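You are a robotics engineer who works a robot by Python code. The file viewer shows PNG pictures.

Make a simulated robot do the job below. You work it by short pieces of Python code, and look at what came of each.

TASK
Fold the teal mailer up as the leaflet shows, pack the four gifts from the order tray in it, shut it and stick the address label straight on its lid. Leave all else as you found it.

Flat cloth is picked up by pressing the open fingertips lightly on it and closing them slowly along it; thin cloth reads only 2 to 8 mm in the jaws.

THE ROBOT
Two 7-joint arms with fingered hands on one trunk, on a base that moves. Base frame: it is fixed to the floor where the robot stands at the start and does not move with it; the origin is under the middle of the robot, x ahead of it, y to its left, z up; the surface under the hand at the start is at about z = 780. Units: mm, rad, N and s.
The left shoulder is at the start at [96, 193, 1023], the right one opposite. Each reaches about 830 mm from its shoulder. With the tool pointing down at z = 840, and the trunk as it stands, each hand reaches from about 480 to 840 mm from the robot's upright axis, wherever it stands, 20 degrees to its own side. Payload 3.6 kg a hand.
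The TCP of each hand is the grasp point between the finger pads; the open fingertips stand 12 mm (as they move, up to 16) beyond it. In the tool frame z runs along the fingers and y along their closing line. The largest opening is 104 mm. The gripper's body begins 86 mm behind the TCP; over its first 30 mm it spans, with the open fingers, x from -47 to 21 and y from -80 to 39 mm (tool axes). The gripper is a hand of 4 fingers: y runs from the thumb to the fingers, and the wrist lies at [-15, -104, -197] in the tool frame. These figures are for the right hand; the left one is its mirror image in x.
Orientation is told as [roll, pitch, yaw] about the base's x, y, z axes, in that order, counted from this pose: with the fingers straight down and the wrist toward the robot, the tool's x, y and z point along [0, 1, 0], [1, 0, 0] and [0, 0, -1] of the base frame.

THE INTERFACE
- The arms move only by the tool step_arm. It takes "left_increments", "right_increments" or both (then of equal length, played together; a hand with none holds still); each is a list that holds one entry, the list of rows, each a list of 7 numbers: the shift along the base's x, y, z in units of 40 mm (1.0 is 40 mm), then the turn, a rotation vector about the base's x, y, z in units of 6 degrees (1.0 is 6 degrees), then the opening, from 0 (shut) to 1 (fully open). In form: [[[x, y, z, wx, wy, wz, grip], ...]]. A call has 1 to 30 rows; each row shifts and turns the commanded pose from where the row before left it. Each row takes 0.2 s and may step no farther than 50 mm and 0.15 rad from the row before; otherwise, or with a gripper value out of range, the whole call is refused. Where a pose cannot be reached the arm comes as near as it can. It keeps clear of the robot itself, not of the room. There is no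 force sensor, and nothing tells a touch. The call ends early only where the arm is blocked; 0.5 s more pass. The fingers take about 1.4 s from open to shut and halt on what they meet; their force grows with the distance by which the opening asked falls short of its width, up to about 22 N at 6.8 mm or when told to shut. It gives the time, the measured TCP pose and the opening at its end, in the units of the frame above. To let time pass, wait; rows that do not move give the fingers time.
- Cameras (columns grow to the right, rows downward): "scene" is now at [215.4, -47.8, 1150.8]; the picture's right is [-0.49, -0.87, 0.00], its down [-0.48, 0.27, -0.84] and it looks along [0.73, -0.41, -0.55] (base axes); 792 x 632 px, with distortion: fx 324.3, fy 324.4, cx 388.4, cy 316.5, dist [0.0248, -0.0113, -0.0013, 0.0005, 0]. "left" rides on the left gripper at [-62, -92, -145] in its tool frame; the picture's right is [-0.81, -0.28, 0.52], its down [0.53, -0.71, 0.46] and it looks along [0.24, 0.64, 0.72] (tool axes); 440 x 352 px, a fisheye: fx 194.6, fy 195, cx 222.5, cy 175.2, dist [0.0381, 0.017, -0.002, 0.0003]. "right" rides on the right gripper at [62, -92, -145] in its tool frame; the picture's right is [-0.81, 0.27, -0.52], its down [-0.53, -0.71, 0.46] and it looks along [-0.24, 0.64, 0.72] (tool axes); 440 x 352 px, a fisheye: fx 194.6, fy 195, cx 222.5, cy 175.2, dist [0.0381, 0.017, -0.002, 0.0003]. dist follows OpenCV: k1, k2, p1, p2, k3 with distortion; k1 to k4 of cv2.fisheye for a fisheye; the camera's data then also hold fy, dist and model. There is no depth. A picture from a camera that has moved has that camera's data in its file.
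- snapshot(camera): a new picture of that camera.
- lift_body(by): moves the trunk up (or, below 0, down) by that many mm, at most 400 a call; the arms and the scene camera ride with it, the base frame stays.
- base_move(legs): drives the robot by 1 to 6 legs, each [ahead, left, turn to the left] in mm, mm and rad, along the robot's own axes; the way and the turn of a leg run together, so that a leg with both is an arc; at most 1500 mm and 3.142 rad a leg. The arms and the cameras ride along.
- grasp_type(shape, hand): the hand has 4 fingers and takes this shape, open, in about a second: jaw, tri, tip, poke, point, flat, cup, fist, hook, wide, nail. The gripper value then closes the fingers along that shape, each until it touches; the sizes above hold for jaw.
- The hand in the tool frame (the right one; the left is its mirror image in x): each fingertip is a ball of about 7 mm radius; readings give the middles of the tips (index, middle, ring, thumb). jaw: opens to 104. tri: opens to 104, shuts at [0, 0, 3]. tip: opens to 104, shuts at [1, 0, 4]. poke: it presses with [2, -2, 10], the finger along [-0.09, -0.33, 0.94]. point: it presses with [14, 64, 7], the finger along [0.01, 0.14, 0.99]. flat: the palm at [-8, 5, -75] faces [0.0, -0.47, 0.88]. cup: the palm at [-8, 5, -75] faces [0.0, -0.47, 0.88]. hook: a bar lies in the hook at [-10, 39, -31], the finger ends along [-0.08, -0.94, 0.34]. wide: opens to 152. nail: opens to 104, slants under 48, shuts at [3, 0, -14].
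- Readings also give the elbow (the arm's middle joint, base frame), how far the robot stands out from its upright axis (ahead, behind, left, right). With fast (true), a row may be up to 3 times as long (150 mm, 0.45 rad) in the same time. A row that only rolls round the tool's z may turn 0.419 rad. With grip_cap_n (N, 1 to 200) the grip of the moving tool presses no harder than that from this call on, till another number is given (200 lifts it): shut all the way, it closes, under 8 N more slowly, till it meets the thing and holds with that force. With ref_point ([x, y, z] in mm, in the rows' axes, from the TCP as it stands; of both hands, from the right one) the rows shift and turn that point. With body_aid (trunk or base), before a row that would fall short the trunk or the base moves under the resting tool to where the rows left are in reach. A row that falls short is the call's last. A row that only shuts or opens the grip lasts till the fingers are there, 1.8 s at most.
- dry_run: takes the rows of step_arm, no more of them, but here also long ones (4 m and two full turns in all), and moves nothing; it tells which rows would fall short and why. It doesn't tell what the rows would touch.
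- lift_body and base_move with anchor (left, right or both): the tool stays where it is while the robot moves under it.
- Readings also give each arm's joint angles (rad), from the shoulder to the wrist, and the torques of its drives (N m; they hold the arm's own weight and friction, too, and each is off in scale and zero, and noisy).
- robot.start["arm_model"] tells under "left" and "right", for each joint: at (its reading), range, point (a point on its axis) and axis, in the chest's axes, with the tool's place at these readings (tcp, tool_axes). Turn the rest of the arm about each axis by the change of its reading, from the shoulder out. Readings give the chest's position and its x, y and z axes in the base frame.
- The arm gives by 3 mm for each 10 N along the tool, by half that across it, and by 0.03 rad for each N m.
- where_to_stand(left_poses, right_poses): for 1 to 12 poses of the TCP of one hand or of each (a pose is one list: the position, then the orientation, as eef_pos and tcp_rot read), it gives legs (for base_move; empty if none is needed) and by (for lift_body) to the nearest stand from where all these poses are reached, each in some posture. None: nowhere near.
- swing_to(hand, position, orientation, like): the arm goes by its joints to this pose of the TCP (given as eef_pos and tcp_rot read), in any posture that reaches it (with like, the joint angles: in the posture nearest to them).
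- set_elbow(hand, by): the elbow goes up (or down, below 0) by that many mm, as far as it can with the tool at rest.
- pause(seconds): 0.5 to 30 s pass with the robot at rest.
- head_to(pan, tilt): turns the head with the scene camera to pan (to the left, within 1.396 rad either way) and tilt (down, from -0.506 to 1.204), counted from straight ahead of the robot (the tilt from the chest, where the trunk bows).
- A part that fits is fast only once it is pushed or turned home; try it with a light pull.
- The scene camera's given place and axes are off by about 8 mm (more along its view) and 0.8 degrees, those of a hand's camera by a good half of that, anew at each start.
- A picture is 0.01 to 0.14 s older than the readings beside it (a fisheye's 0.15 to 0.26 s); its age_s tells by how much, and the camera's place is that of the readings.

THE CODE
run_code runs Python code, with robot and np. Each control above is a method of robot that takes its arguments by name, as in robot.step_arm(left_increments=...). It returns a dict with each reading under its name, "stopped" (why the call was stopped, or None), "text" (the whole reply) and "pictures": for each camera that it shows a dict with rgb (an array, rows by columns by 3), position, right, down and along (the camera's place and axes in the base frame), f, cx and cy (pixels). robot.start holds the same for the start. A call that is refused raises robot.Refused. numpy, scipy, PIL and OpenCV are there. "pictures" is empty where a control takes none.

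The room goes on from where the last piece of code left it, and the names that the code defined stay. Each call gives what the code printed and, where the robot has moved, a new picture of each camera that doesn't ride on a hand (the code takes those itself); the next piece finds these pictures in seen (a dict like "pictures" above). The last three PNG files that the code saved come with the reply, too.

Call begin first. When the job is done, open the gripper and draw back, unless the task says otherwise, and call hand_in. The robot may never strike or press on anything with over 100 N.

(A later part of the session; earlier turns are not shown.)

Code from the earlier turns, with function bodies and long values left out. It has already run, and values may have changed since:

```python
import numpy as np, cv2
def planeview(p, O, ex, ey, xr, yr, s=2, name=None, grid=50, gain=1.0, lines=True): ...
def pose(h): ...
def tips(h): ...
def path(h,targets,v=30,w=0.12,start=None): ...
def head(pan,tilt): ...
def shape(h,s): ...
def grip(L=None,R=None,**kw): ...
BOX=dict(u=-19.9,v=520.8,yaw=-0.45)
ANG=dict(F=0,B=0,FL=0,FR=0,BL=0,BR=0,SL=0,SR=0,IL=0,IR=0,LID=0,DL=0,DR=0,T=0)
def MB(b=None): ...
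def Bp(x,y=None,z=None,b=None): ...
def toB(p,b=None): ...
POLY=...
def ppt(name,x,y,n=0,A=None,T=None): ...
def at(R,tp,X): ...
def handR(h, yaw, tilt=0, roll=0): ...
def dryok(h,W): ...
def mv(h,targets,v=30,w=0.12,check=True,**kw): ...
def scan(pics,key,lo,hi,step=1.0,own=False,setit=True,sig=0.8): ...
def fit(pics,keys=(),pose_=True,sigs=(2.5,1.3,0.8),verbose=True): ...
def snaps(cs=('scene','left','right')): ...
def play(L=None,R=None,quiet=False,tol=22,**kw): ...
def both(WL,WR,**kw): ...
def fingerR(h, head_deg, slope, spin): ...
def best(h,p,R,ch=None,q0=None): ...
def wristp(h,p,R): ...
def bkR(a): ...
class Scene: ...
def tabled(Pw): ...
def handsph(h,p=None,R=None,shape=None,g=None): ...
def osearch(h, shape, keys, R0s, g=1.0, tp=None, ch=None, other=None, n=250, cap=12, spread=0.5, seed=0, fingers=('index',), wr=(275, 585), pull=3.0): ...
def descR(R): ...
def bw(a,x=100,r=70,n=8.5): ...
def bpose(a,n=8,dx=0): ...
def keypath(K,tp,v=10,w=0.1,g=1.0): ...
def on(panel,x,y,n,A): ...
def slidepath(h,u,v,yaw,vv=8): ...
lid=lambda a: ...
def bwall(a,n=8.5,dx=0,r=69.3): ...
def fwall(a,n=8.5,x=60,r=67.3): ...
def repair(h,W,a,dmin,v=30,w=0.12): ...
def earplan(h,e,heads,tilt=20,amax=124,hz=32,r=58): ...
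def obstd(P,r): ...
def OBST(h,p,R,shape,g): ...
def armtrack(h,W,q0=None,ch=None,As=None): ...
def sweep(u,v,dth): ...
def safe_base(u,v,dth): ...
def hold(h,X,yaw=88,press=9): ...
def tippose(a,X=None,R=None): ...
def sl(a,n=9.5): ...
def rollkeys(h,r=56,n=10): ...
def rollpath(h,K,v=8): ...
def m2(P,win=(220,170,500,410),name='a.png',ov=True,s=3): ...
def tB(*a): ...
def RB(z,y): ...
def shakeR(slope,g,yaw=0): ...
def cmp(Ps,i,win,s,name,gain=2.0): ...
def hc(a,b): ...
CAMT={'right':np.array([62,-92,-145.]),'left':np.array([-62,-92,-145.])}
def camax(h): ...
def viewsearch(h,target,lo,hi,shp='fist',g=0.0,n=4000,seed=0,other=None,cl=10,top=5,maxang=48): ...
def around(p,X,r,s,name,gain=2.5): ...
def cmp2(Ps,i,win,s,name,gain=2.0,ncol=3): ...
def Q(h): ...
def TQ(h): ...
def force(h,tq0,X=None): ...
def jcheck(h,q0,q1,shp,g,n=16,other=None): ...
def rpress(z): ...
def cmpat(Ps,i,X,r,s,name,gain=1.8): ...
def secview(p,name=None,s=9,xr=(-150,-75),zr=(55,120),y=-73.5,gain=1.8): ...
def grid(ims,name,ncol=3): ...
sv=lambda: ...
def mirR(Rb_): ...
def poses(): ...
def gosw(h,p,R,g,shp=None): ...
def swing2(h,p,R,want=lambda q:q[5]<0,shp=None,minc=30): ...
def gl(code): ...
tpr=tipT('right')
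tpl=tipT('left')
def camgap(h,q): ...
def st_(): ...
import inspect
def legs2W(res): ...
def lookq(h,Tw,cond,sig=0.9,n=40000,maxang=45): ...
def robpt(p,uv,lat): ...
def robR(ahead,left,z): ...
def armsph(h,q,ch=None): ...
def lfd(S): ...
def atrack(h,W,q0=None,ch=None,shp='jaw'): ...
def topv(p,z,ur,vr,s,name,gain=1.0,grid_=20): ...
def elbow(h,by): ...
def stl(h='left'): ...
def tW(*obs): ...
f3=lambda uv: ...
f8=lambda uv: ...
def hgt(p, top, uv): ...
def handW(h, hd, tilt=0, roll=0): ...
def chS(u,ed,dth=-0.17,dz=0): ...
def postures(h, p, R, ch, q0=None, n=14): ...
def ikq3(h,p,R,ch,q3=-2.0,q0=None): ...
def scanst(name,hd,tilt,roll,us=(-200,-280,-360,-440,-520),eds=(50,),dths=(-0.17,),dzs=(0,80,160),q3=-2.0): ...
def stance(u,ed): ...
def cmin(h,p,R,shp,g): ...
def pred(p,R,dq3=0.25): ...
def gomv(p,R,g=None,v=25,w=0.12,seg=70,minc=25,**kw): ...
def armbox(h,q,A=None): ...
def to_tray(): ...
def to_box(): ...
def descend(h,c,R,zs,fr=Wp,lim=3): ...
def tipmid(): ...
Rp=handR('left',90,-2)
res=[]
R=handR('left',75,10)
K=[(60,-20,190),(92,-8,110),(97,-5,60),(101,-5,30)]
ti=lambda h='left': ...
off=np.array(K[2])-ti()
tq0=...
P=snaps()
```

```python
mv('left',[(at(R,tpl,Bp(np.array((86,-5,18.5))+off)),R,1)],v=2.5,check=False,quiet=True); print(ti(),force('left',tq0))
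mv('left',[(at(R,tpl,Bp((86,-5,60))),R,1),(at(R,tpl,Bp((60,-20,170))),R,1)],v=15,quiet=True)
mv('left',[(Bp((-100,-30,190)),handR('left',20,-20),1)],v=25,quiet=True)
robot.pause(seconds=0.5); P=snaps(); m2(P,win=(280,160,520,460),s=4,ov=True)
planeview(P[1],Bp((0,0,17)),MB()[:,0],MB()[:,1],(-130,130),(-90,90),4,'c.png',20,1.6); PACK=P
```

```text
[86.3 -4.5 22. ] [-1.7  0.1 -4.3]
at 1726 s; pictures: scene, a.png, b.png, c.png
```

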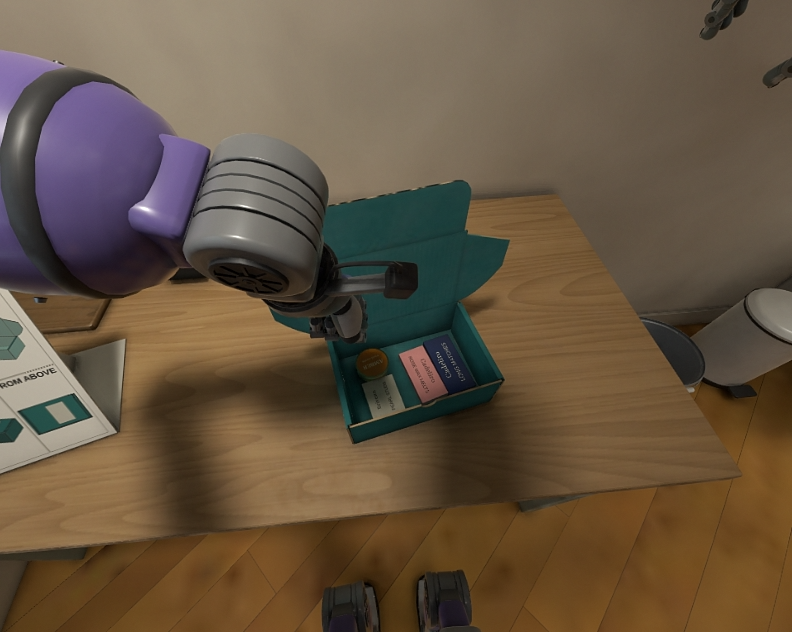

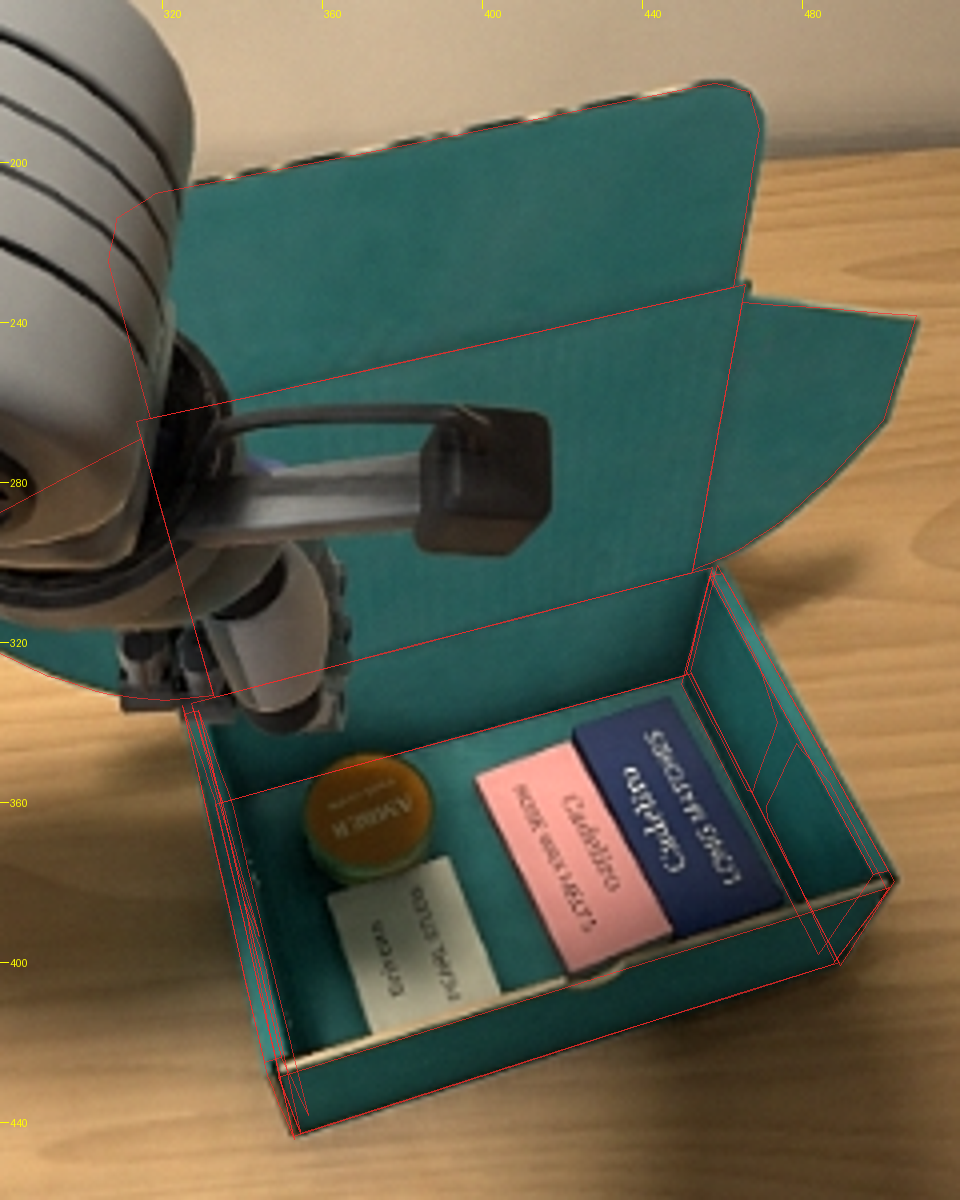

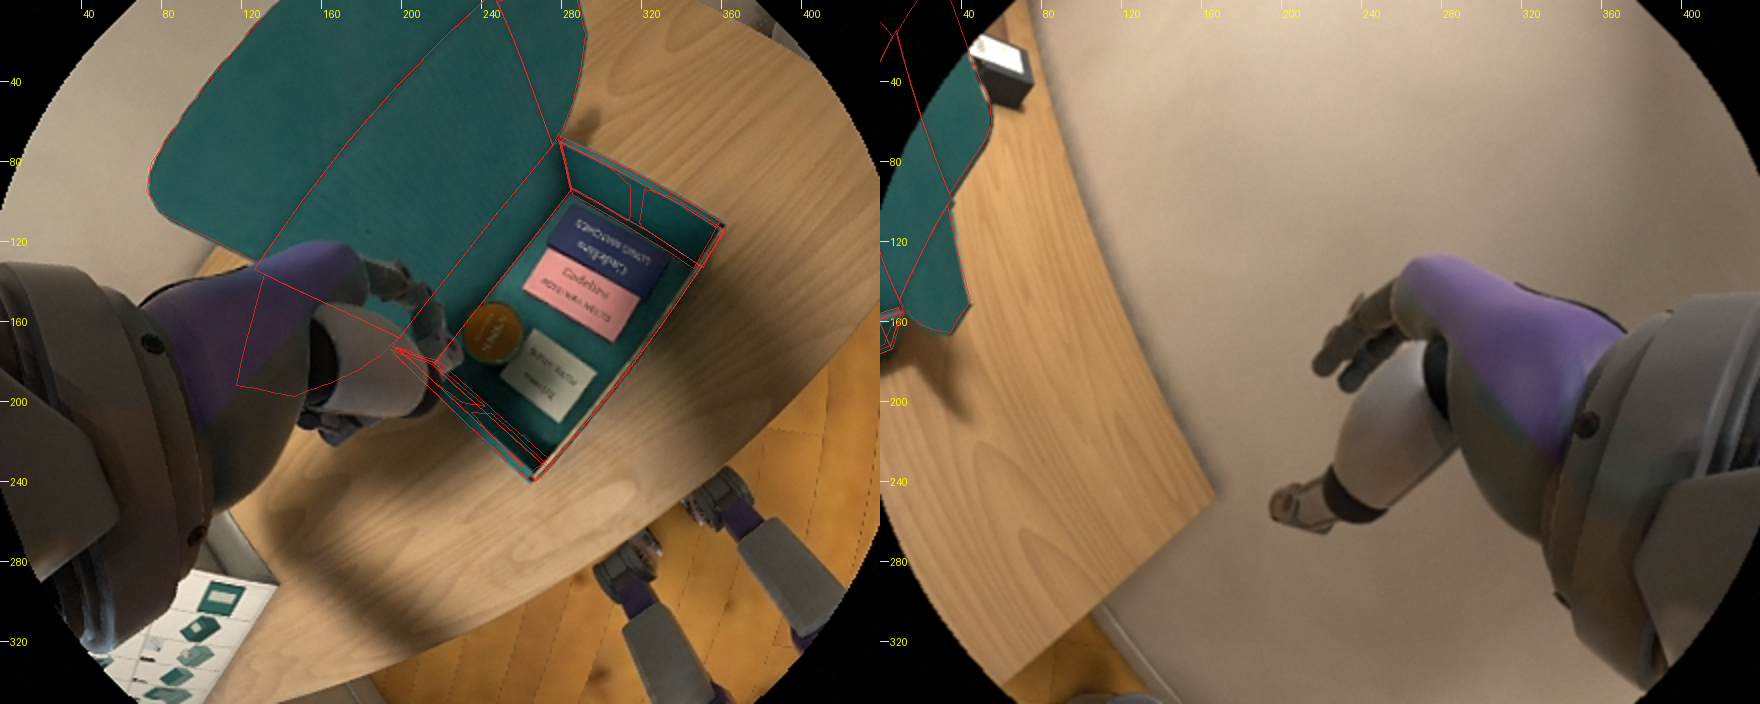

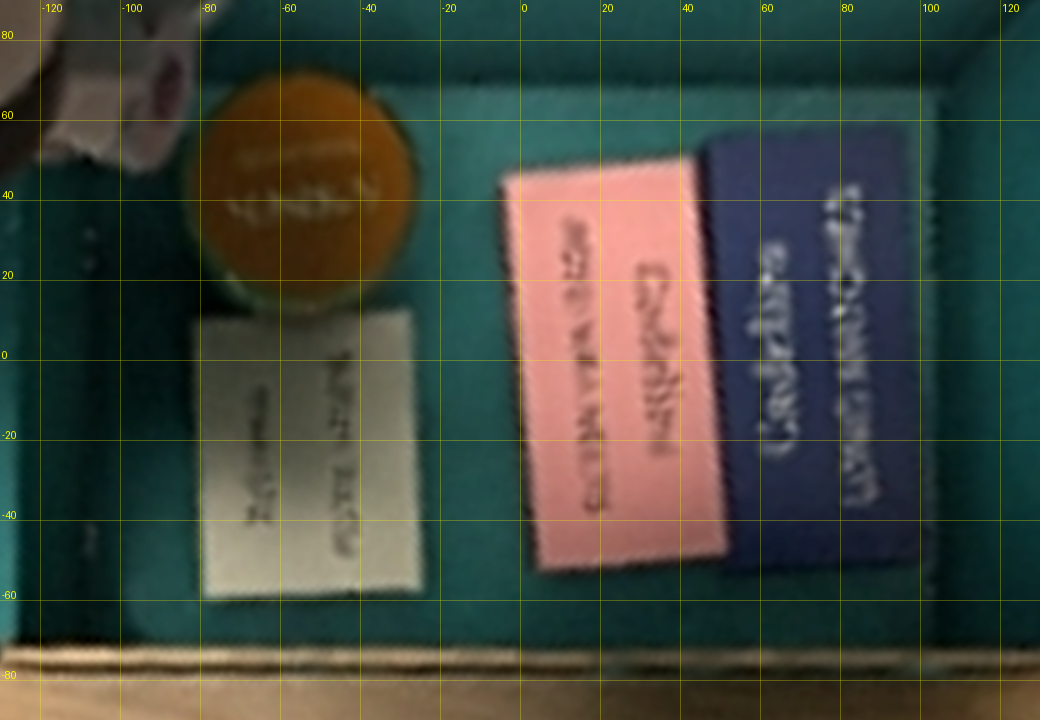

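```python
R=handR('left',68,12)
K=[(60,-10,190),(92,12,110),(97,18,60),(104,20,25)]
print([cmin('left',at(R,tpl,Bp(X)),R,'point',1) for X in K],armbox('left',best('left',at(R,tpl,Bp(K[-1])),R,q0=Q('left'))[0][1]))
mv('left',[(at(R,tpl,Bp(K[0])),R,1)],v=28,quiet=True)
mv('left',[(at(R,tpl,Bp(X)),R,1) for X in K[1:3]],v=15,quiet=True)
off=np.array(K[2])-ti(); print(off,armbox('left',Q('left')))
tq0=None
for X in [(102,20,34),(105,20,27),(106,20,22),(106,20,18),(105,20,14)]:
    mv('left',[(at(R,tpl,Bp(np.array(X)+off)),R,1)],v=4,check=False,quiet=True)
    if tq0 is None: tq0=TQ('left')
    print(X,ti(),force('left',tq0))
robot.pause(seconds=0.5); P=snaps(); m2(P,win=(320,260,520,460),s=5,ov=True)
```

```text
[(30, ''), (24, 'PR'), (7, 'IR'), (-1, 'IR')] (42, 'DL')
[2.7 1.1 2.2] (51, 'DL')
(102, 20, 34) [102.5  21.   33.2] [0. 0. 0.]
(105, 20, 27) [108.4  20.3  29.5] [ 2.1  0.4 -1.7]
(106, 20, 22) [108.3  20.1  22.1] [ 2.2  0.8 -2. ]
(106, 20, 18) [109.2  19.5  20.4] [ 0.9  0.8 -3.1]
(105, 20, 14) [109.6  17.8  19.3] [ 1.2  0.4 -6.5]
at 1736 s; pictures: scene, a.png, b.png
```

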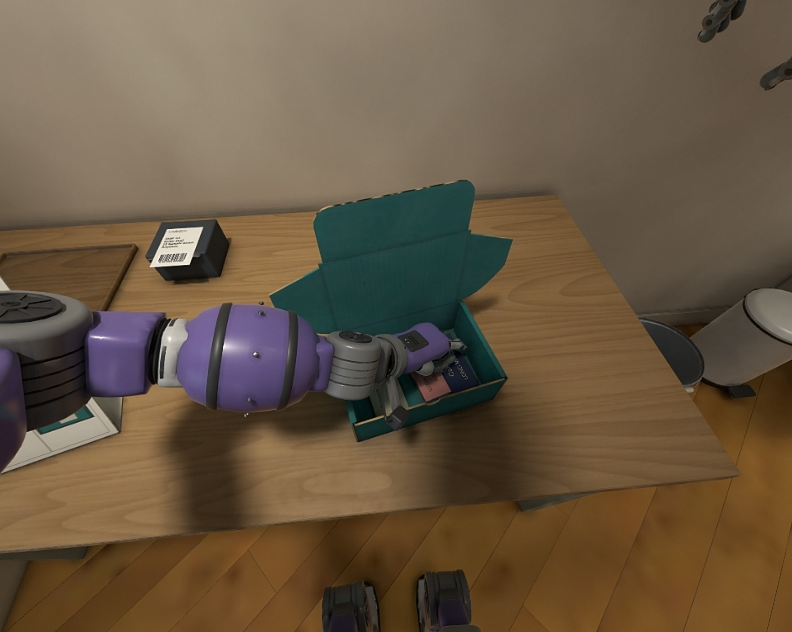

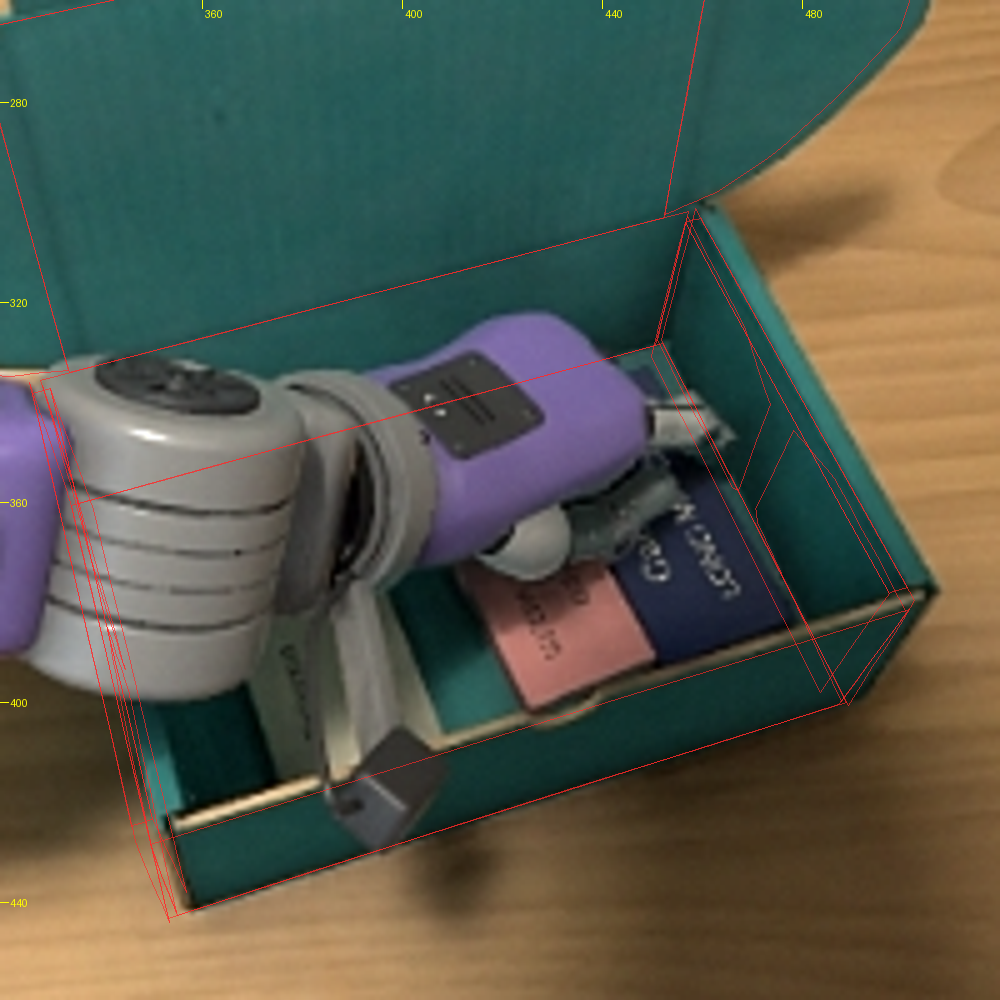

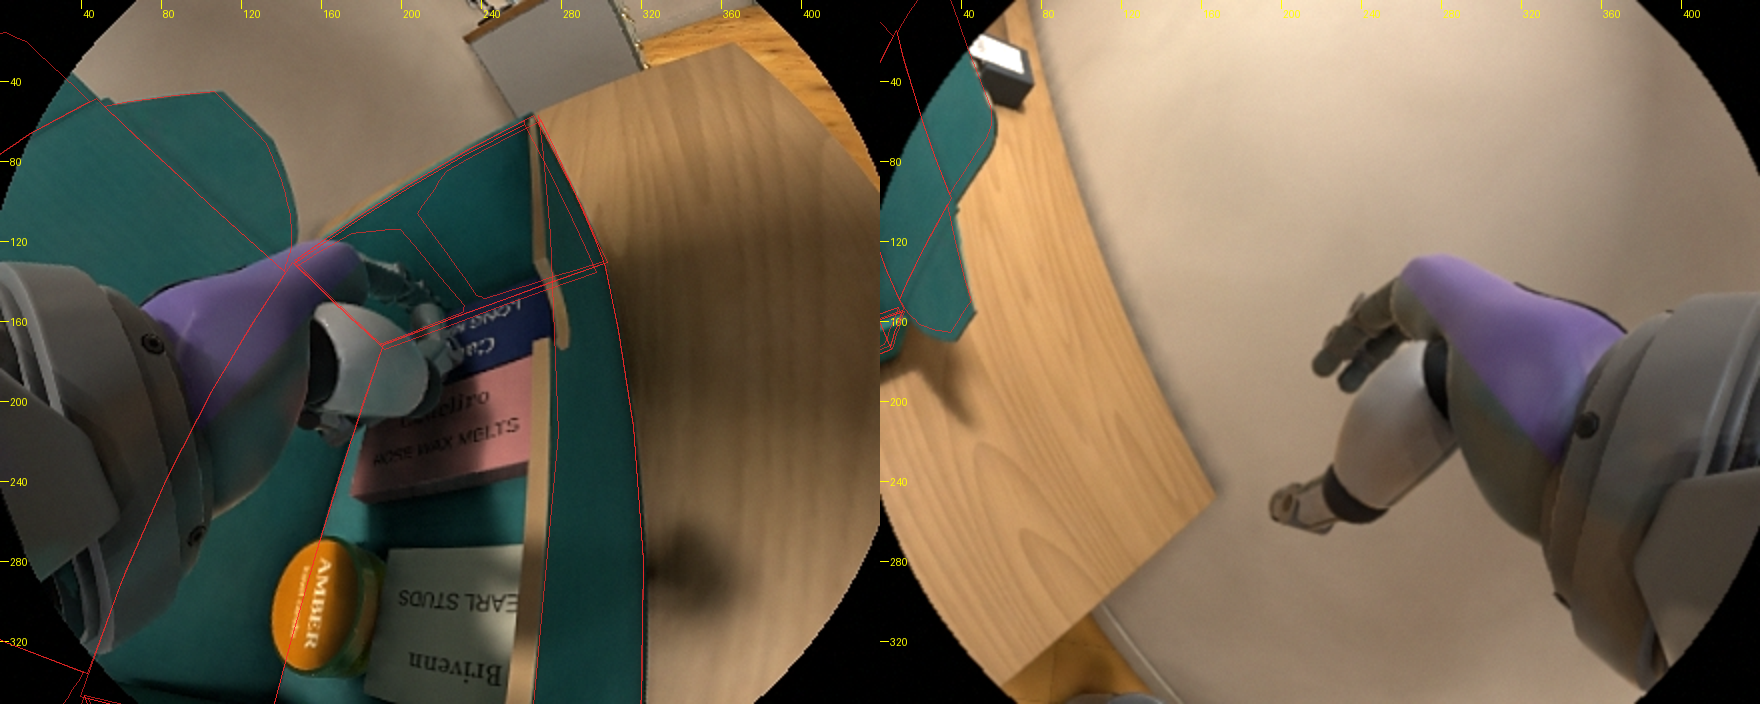

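```python
for X in [(101,19,13),(97,18,13),(93,17,13)]:
    mv('left',[(at(R,tpl,Bp(np.array(X)+off)),R,1)],v=2,check=False,quiet=True); print(X,ti(),force('left',tq0))
robot.pause(seconds=0.5); P=snaps(); m2(P,win=(320,260,520,460),s=5,ov=True)
```

```text
(101, 19, 13) [99.4 18.8 11.2] [ 0.5  0.3 -1.6]
(97, 18, 13) [101.   18.1  14. ] [-0.3  0.3 -1. ]
(93, 17, 13) [95.8 17.5 14.5] [ 0.3  0.1 -1.9]
at 1739 s; pictures: scene, a.png, b.png
```

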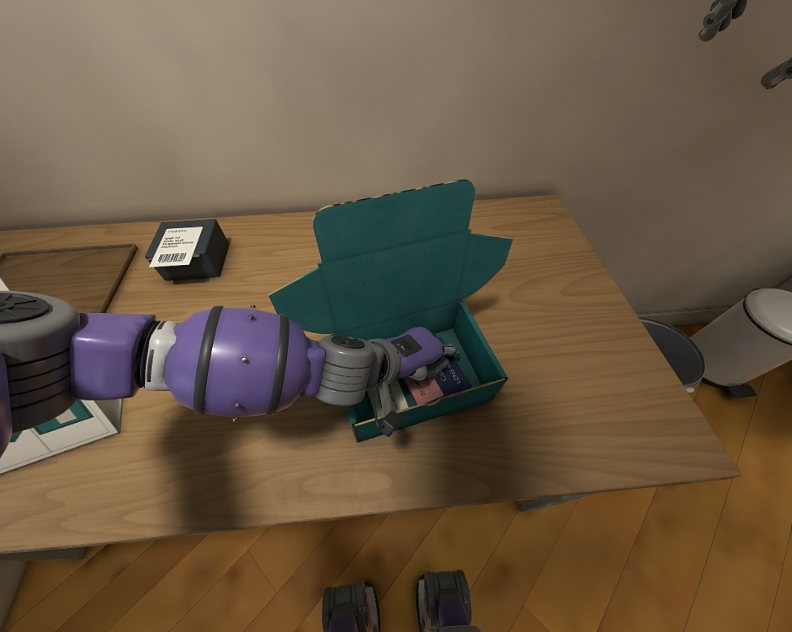

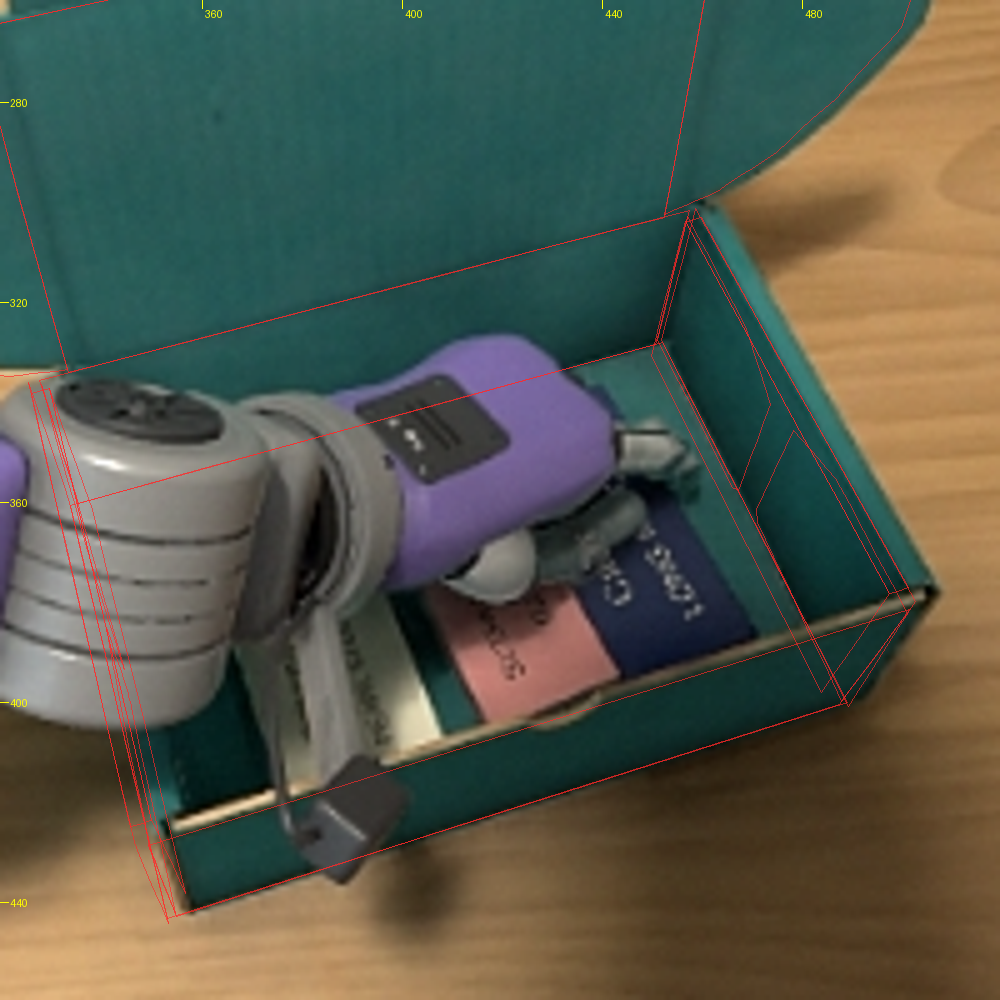

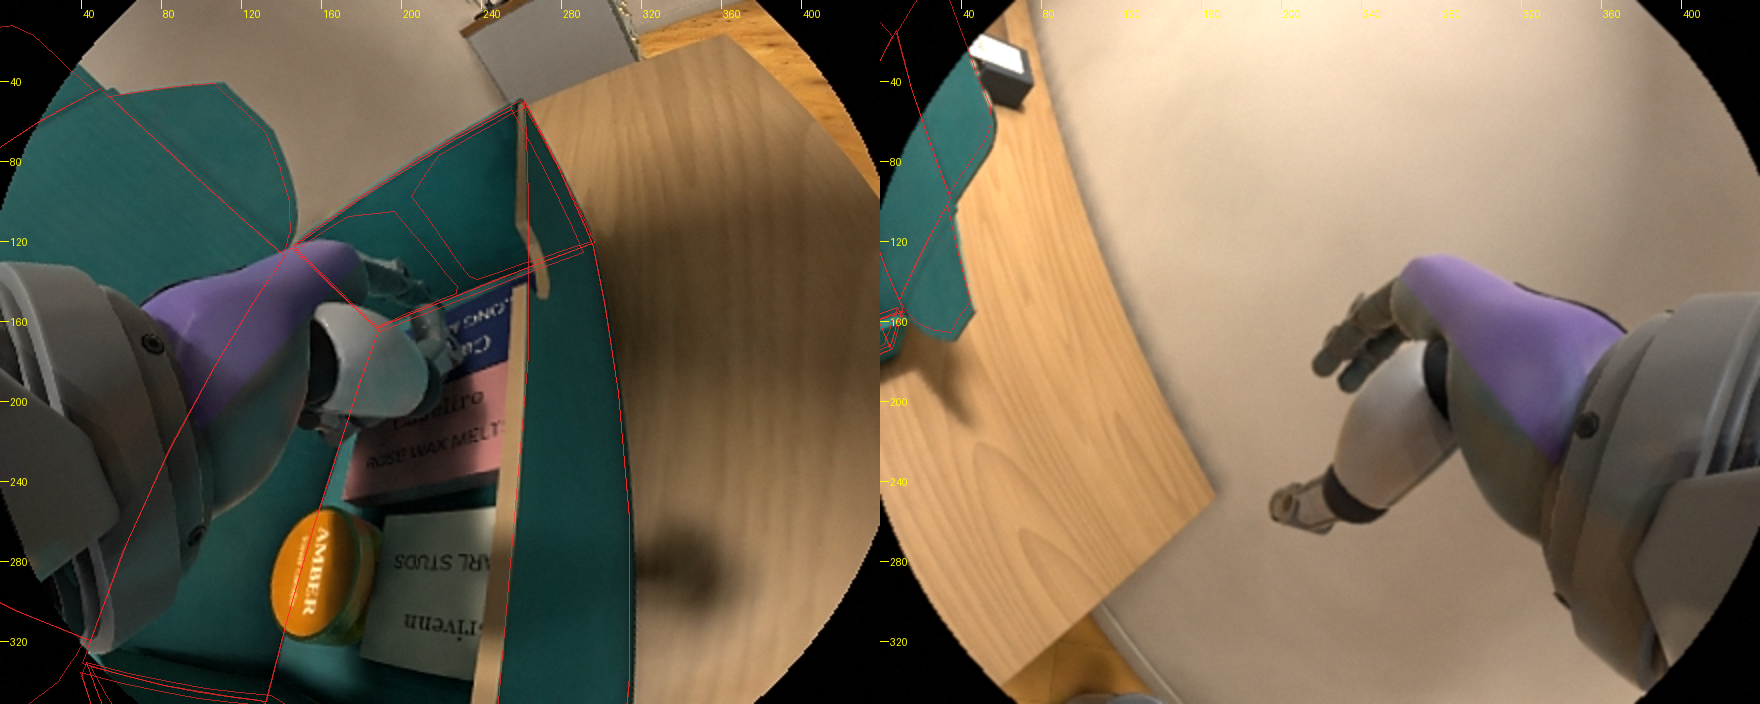

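```python
mv('left',[(at(R,tpl,Bp((98,15,30))),R,1),(at(R,tpl,Bp((92,10,70))),R,1),(at(R,tpl,Bp((60,-20,170))),R,1)],v=12,quiet=True)
mv('left',[(Bp((-110,-40,190)),handR('left',20,-20),1)],v=25,quiet=True)
robot.pause(seconds=0.5); P=snaps(); BOX['u']+=7; BOX['v']+=1
fit(P,('F','B','LID','SL','SR'),pose_=True); print(BOX,ANG)
m2(P,win=(280,160,520,460),s=4,ov=True)
planeview(P[1],Bp((0,0,17)),MB()[:,0],MB()[:,1],(-130,130),(-90,90),4,'c.png',20,1.6); PACK=P
```

```text
BOX {'u': 80.1, 'v': 545.8, 'yaw': 1.2} {'F': 91.8, 'B': 89.5, 'LID': -3.4, 'SL': 90.1, 'SR': 89.0} score 439
{'u': 80.09999999999998, 'v': 545.8, 'yaw': 1.1999999999999995} {'F': 91.75, 'B': 89.5, 'FL': 91.5, 'FR': 88.65000000000002, 'BL': 91.85000000000001, 'BR': 90.15000000000002, 'SL': 90.09999999999998, 'SR': 89.04999999999998, 'IL': 179.0, 'IR': 179.0, 'LID': -3.400000000000001, 'DL': 0.6000000000000009, 'DR': 0.0, 'T': -1.450000000000001}
at 1746 s; pictures: scene, a.png, b.png, c.png
```

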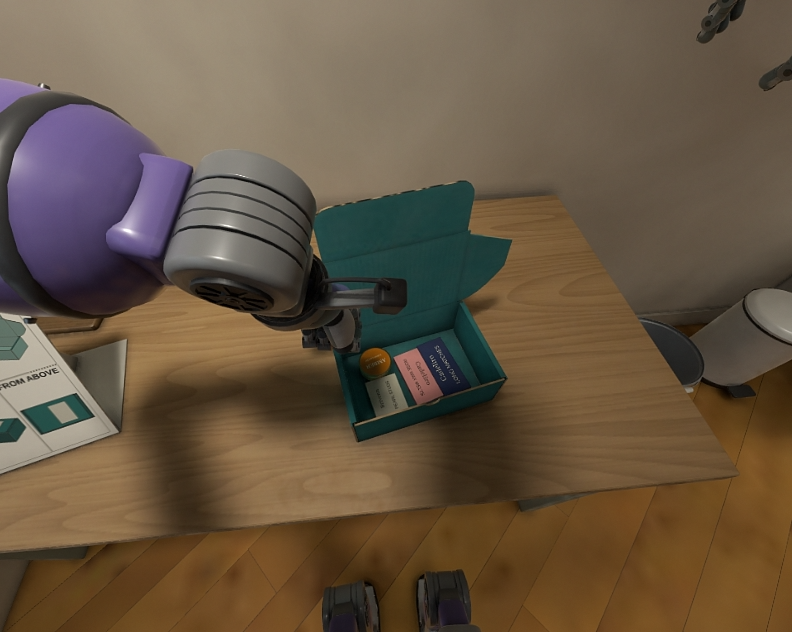

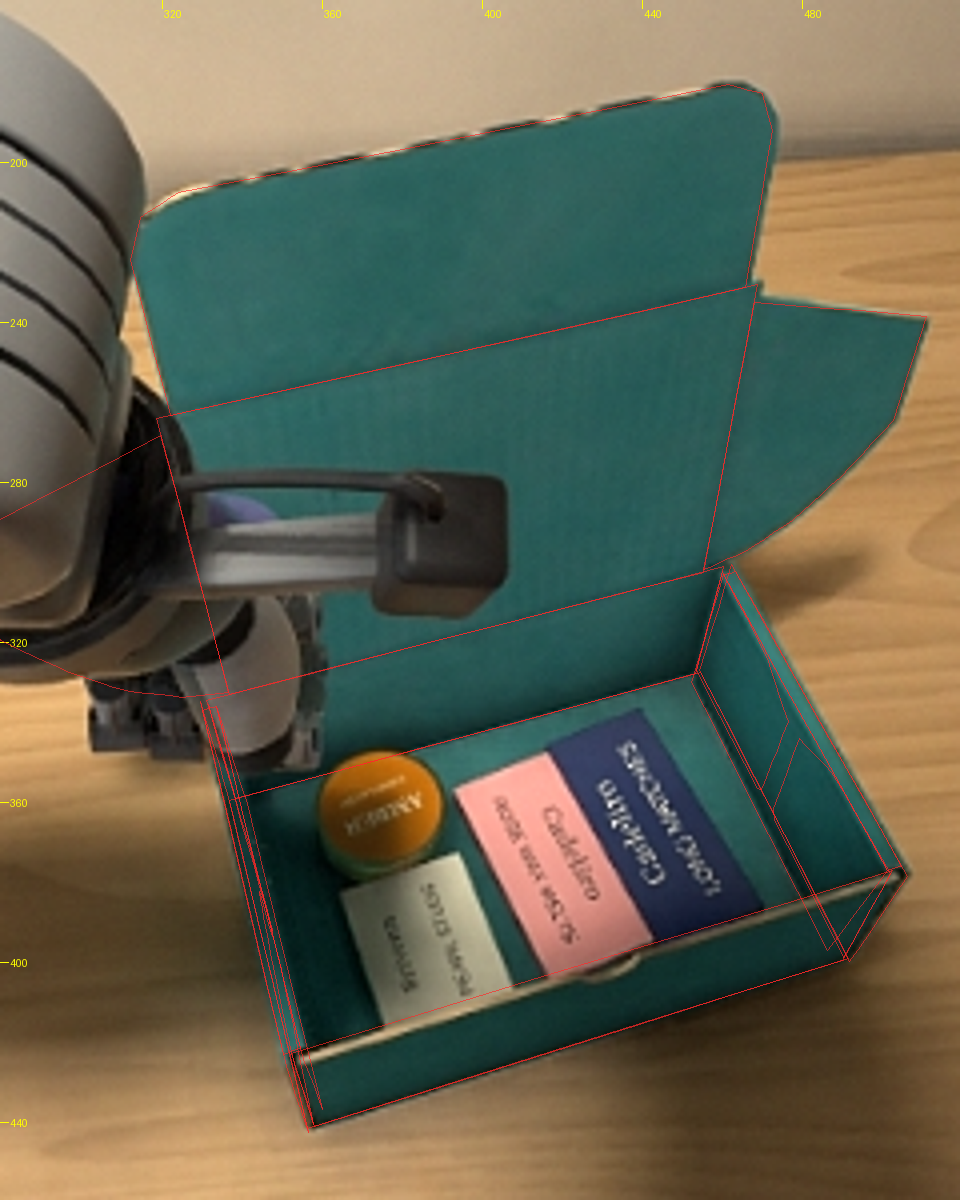

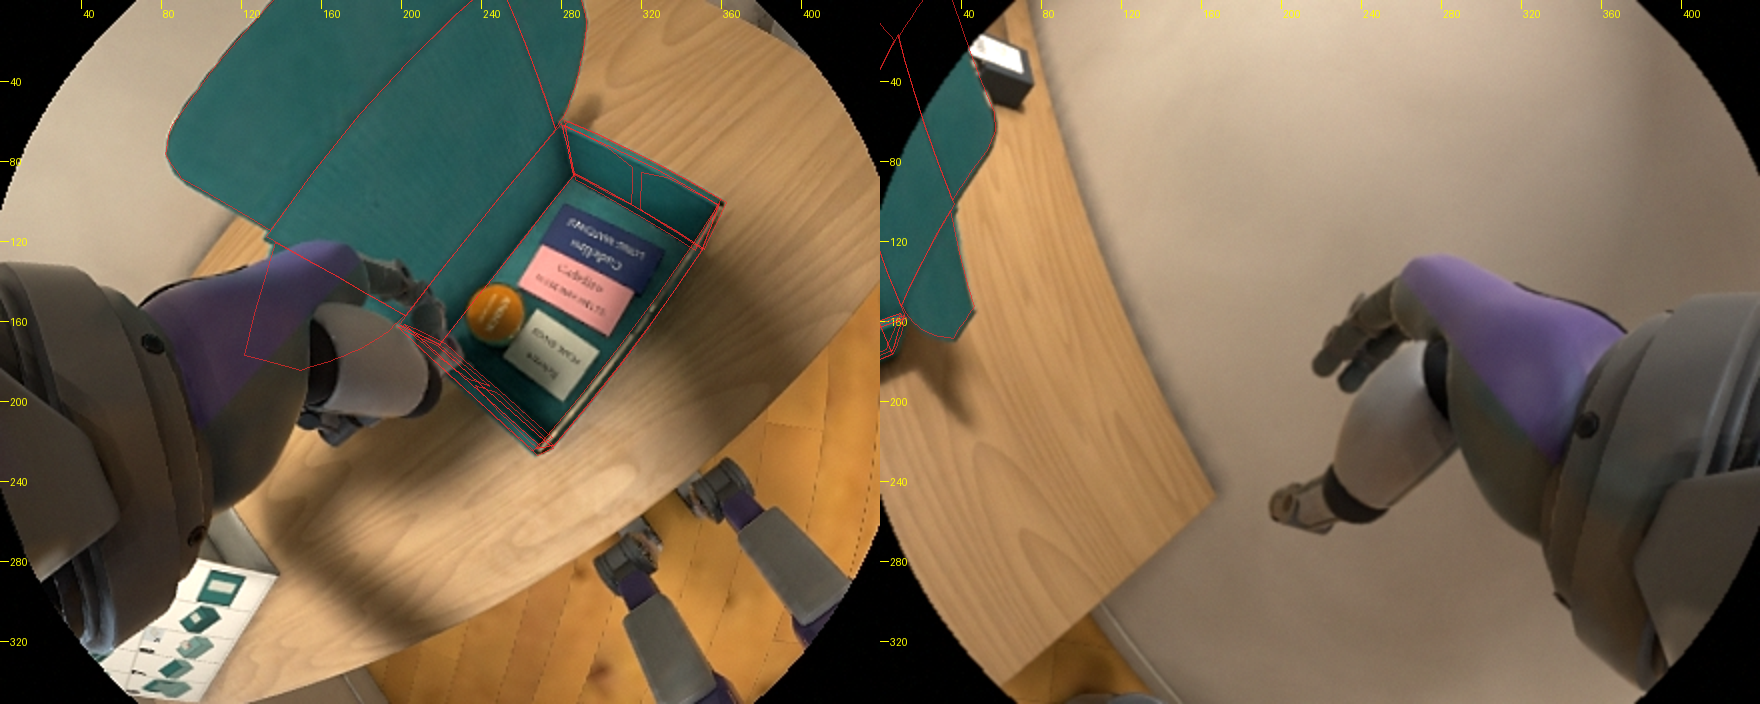

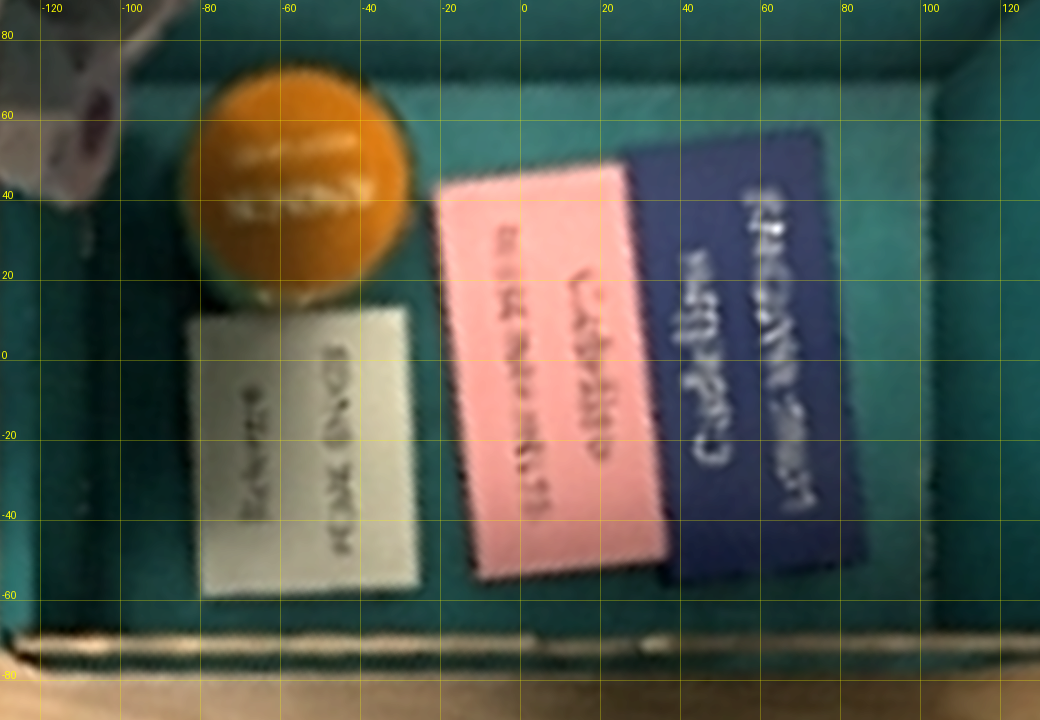

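```python
ANG['F']=89.0; ANG['SR']=90.0
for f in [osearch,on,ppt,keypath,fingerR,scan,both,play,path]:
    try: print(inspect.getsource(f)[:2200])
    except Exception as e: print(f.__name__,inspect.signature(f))
print({k:np.round(POLY[k],1).tolist() for k in ('LID','DR','T')})
mv('left',[(Bp((-200,-120,220)),handR('left',45,10),1)],v=28,quiet=True)
safe_base(75,125,0.02); head(0,0.85)
```

```text
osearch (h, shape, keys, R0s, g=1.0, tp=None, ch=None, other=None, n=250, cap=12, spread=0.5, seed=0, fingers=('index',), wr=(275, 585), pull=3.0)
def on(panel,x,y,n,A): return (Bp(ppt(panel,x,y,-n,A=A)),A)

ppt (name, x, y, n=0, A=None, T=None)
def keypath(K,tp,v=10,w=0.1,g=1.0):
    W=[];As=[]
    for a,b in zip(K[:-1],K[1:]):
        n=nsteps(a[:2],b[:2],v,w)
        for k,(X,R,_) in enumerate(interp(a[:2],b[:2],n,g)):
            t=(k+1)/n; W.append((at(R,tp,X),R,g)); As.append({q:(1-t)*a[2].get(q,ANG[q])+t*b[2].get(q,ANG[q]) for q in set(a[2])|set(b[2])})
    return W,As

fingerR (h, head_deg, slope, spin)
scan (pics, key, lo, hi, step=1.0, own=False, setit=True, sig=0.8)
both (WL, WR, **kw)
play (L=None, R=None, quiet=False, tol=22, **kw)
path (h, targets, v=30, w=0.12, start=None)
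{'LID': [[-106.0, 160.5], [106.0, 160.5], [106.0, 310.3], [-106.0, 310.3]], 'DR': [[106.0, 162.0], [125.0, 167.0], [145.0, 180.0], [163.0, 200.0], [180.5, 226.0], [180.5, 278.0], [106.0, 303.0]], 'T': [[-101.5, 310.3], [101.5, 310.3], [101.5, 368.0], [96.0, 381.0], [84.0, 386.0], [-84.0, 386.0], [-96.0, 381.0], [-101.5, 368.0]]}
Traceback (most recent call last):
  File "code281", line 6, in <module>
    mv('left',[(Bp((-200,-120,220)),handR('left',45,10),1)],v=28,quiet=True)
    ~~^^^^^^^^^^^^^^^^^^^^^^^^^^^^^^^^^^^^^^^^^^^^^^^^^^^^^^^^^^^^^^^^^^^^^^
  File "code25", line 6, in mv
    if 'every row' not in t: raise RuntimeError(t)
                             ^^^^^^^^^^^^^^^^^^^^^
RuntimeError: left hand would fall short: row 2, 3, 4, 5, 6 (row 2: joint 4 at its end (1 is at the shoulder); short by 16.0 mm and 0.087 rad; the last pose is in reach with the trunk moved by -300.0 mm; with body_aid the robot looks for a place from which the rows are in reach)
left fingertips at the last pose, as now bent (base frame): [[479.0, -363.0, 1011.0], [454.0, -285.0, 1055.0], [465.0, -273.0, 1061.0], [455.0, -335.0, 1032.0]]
at 1746 s; pictures: scene
```

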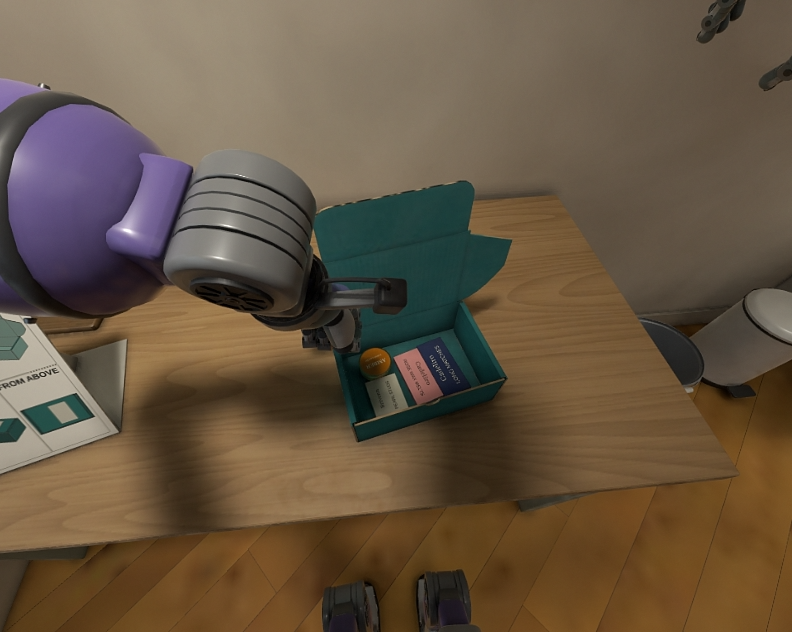

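```python
for h in ('left','right'):
    for a in [(60,20,0),(60,20,80),(60,60,0)]:
        R=fingerR(h,*a); tp_=tpl if h=='left' else tpr; p=at(R,tp_,Bp((0,0,0))); print(h,a,descR(R),'wrist',toB(wristp(h,p,R)).round(),'cam',toB(p+R@CAMT[h]).round())
def hclear(h,X,R,A,shp='point',tp=None,skip=16,g=1):
    tp=(tpl if h=='left' else tpr) if tp is None else tp
    p=at(R,tp,X); S=handsph(h,p,R,shp,g); far=np.linalg.norm(S[:,:3]-X,axis=1)>skip
    AA=dict(ANG); AA.update(A); d=np.c_[Scene(AA).dist(toB(S[far,:3])),tabled(S[far,:3])]-S[far,3:]
    j=np.unravel_index(np.argmin(d),d.shape); return round(float(d[j]),1),(list(POLY)+['table'])[j[1]]
res=[]
for yb in (280,):
  for hd in (30,40,50,60,70):
    for sl in (-10,0,10,20,30):
        for sp in (-40,0,40,80,120):
            R=fingerR('left',hd,sl,sp); X=on('LID',-88,yb,-9,dict(ANG,LID=6))[0]
            c=min(hclear('left',X,R,dict(LID=6,T=t)) for t in (0,60,90,112))
            if c[0]>3: res.append((c,hd,sl,sp,toB(wristp('left',at(R,tpl,X),R)).round()))
res.sort(key=lambda r:-r[0][0])
for r in res[:25]: print(r)
```

```text
left (60, 20, 0) z[ 0.76  0.44 -0.47] y[0.41 0.23 0.88] wrist [-232. -102.  -56.] cam [-149. -142.  -70.]
left (60, 20, 80) z[ 0.87  0.34 -0.36] y[-0.32  0.94  0.11] wrist [-126. -226.   26.] cam [ -56. -195.   79.]
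left (60, 60, 0) z[ 0.32  0.19 -0.93] y[0.8  0.46 0.37] wrist [-213.  -90.  119.] cam [-148. -142.   75.]
right (60, 20, 0) z[-0.76  0.44 -0.47] y[-0.41  0.23  0.88] wrist [ 233. -101.  -55.] cam [ 150. -142.  -69.]
right (60, 20, 80) z[-0.87  0.34 -0.36] y[0.32 0.94 0.11] wrist [ 128. -225.   25.] cam [  57. -194.   79.]
right (60, 60, 0) z[-0.32  0.19 -0.93] y[-0.8   0.46  0.37] wrist [212. -89. 120.] cam [ 147. -140.   76.]
((9.4, 'T'), 50, 0, 40, array([-211., -135.,   78.]))
((8.1, 'LID'), 60, 0, 40, array([-243., -111.,   78.]))
((7.6, 'LID'), 60, 10, 40, array([-258., -120.,  118.]))
((6.1, 'DL'), 40, 0, 0, array([-250.,  -91.,   64.]))
((5.6, 'T'), 50, 10, 40, array([-225., -147.,  118.]))
((5.5, 'LID'), 70, 0, 40, array([-269.,  -81.,   78.]))
((5.1, 'LID'), 70, 10, 40, array([-287.,  -87.,  118.]))
((4.9, 'T'), 70, -10, 80, array([-236., -137.,  114.]))
((4.8, 'T'), 60, 20, 40, array([-268., -125.,  160.]))
((4.6, 'LID'), 70, 20, 40, array([-297.,  -91.,  160.]))
((3.9, 'T'), 30, 0, -40, array([-293.,  -76.,  114.]))
((3.6, 'T'), 30, 0, 0, array([-221., -117.,   64.]))
((3.5, 'T'), 70, 30, 40, array([-301.,  -93.,  204.]))
at 1746 s; pictures: none, as the robot has not moved
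```

```python
def chS2(u,v,dth,dz=0): return chS(u,(359-0.172*u-v)/1.015,dth,dz)
LS=6
XS=on('LID',-88,273,-9,dict(ANG,LID=LS))[0]; RS=fingerR('left',58,15,40)
print([hclear('left',XS,RS,dict(LID=LS,T=t)) for t in (0,60,90,112,125)])
pS=at(RS,tpl,XS); Lsp=handsph('left',pS,RS,'point',1)
def pushkeys(x=25,yb=366): return [on('T',x,yb,9,dict(ANG,LID=LS,T=t)) for t in (0,30,60,90,112)]
for yaw,tilt,roll in [(60,0,0),(45,10,0),(70,10,0),(80,15,0),(30,-20,0)]:
    R=handR('right',yaw,tilt,roll)
    print(yaw,tilt,[(hclear('right',X,R,A),round(hc(Lsp,handsph('right',at(R,tpr,X),R,'point',1)))) for X,A in pushkeys()])
for st in [(75,110,0.02,0),(75,110,0.02,-60),(75,60,0.02,-60),(120,110,0.1,-60)]:
    ch=chS2(*st); b=best('left',pS,RS,ch); print(st,'L',b[0][0],b[1],b[0][1].round(2),b[0][2].round(),camgap('left',b[0][1]),round(lfd(armsph('left',b[0][1],ch))))
    R=handR('right',70,10); print('   R',[(b[0][0],b[1],camgap('right',b[0][1])) for b in [best('right',at(R,tpr,X),R,ch) for X,A in pushkeys()]])
```

```text
[(7.8, 'LID'), (7.8, 'LID'), (7.8, 'LID'), (7.8, 'LID'), (2.7, 'T')]
60 0 [((2.6, 'T'), 132), ((7.8, 'T'), 129), ((16.0, 'T'), 123), ((17.2, 'T'), 114), ((15.1, 'T'), 108)]
45 10 [((-4.1, 'T'), 132), ((1.6, 'T'), 129), ((12.5, 'T'), 123), ((17.2, 'T'), 115), ((15.9, 'T'), 108)]
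70 10 [((-3.2, 'T'), 132), ((2.9, 'T'), 129), ((14.2, 'T'), 123), ((17.1, 'T'), 114), ((11.3, 'T'), 108)]
80 15 [((-8.4, 'T'), 132), ((2.0, 'T'), 129), ((13.0, 'T'), 123), ((13.6, 'T'), 114), ((3.1, 'T'), 108)]
30 -20 [((7.4, 'T'), 132), ((14.1, 'T'), 129), ((17.0, 'T'), 123), ((15.6, 'T'), 115), ((11.9, 'T'), 108)]
(75, 110, 0.02, 0) L 0.0 0.64 [ 0.18  0.25 -0.04  1.87  1.96 -0.59 -0.99] [-193.  123.  143.] 59 259
   R [(np.float64(0.0), 0.66, 42), (np.float64(0.0), 0.53, 46), (np.float64(0.0), 0.44, 49), (np.float64(0.0), 0.41, 52), (np.float64(0.0), 0.44, 53)]
(75, 110, 0.02, -60) L 0.0 0.41 [ 0.6   1.01 -0.78  2.1   1.29  0.36  0.14] [-373.  212.  203.] 87 260
   R [(np.float64(0.0), 0.63, 40), (np.float64(0.0), 0.5, 44), (np.float64(0.0), 0.4, 48), (np.float64(0.0), 0.35, 50), (np.float64(0.0), 0.36, 51)]
(75, 60, 0.02, -60) L 0.0 0.56 [ 0.43  0.45 -0.19  1.96  1.85 -0.36 -0.67] [-251.  134.   99.] 73 259
   R [(np.float64(0.0), 0.79, 37), (np.float64(0.0), 0.72, 37), (np.float64(0.0), 0.61, 41), (np.float64(0.0), 0.56, 43), (np.float64(0.0), 0.57, 44)]
(120, 110, 0.1, -60) L 0.0 0.49 [ 0.32  0.54 -0.15  2.03  2.05 -0.42 -0.81] [-232.  129.  112.] 69 259
   R [(np.float64(0.0), 0.56, 47), (np.float64(0.0), 0.43, 51), (np.float64(0.0), 0.33, 55), (np.float64(0.0), 0.28, 57), (np.float64(0.0), 0.29, 58)]
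at 1746 s; pictures: none, as the robot has not moved
```

```python
safe_base(-50,90,0.02); safe_base(75,90,0.02); head(0,0.8)
print(toB(pose('left')[0]),toB(pose('right')[0]))
X1=XS+MB()@np.array([-45,-60,10.])
T1=[(at(handR('left',50,10),tpl,Bp((-130,-70,210))),handR('left',50,10),1),(at(RS,tpl,X1),RS,1)]
W=path('left',T1,28,0.13); print(dryok('left',W)[:300]); print(min(cmin('left',w[0],w[1],'point',1) for w in W),armtrack('left',W))
```

```text
sweep {'left': (59, 224), 'right': (185, 686)}
base None [114.3, -301.2, -0.191]
sweep {'left': (77, 321), 'right': (184, 685)}
base None [89.2, -417.8, -0.195]
[ -56.33 -117.75  190.1 ] [394.   77.4 414.3]
left hand would fall short: row 3, 4, 5, 6, 7 (row 3: joint 4 at its end (1 is at the shoulder); short by 5.0 mm and 0.035 rad; another posture of the arm reaches the last pose; with body_aid the robot looks for a place from which the rows are in reach)
left fingertips at the last pose, as now bent 
(30, '') {'err': 14.6, 'margin': 0.02, 'q6': 1.39, 'forearm': (94, 15, 'table'), 'leaflet': 276, 'q': array([ 0.42,  1.08, -0.83,  1.96,  0.95,  0.57,  0.48])}
at 1751 s; pictures: scene
```

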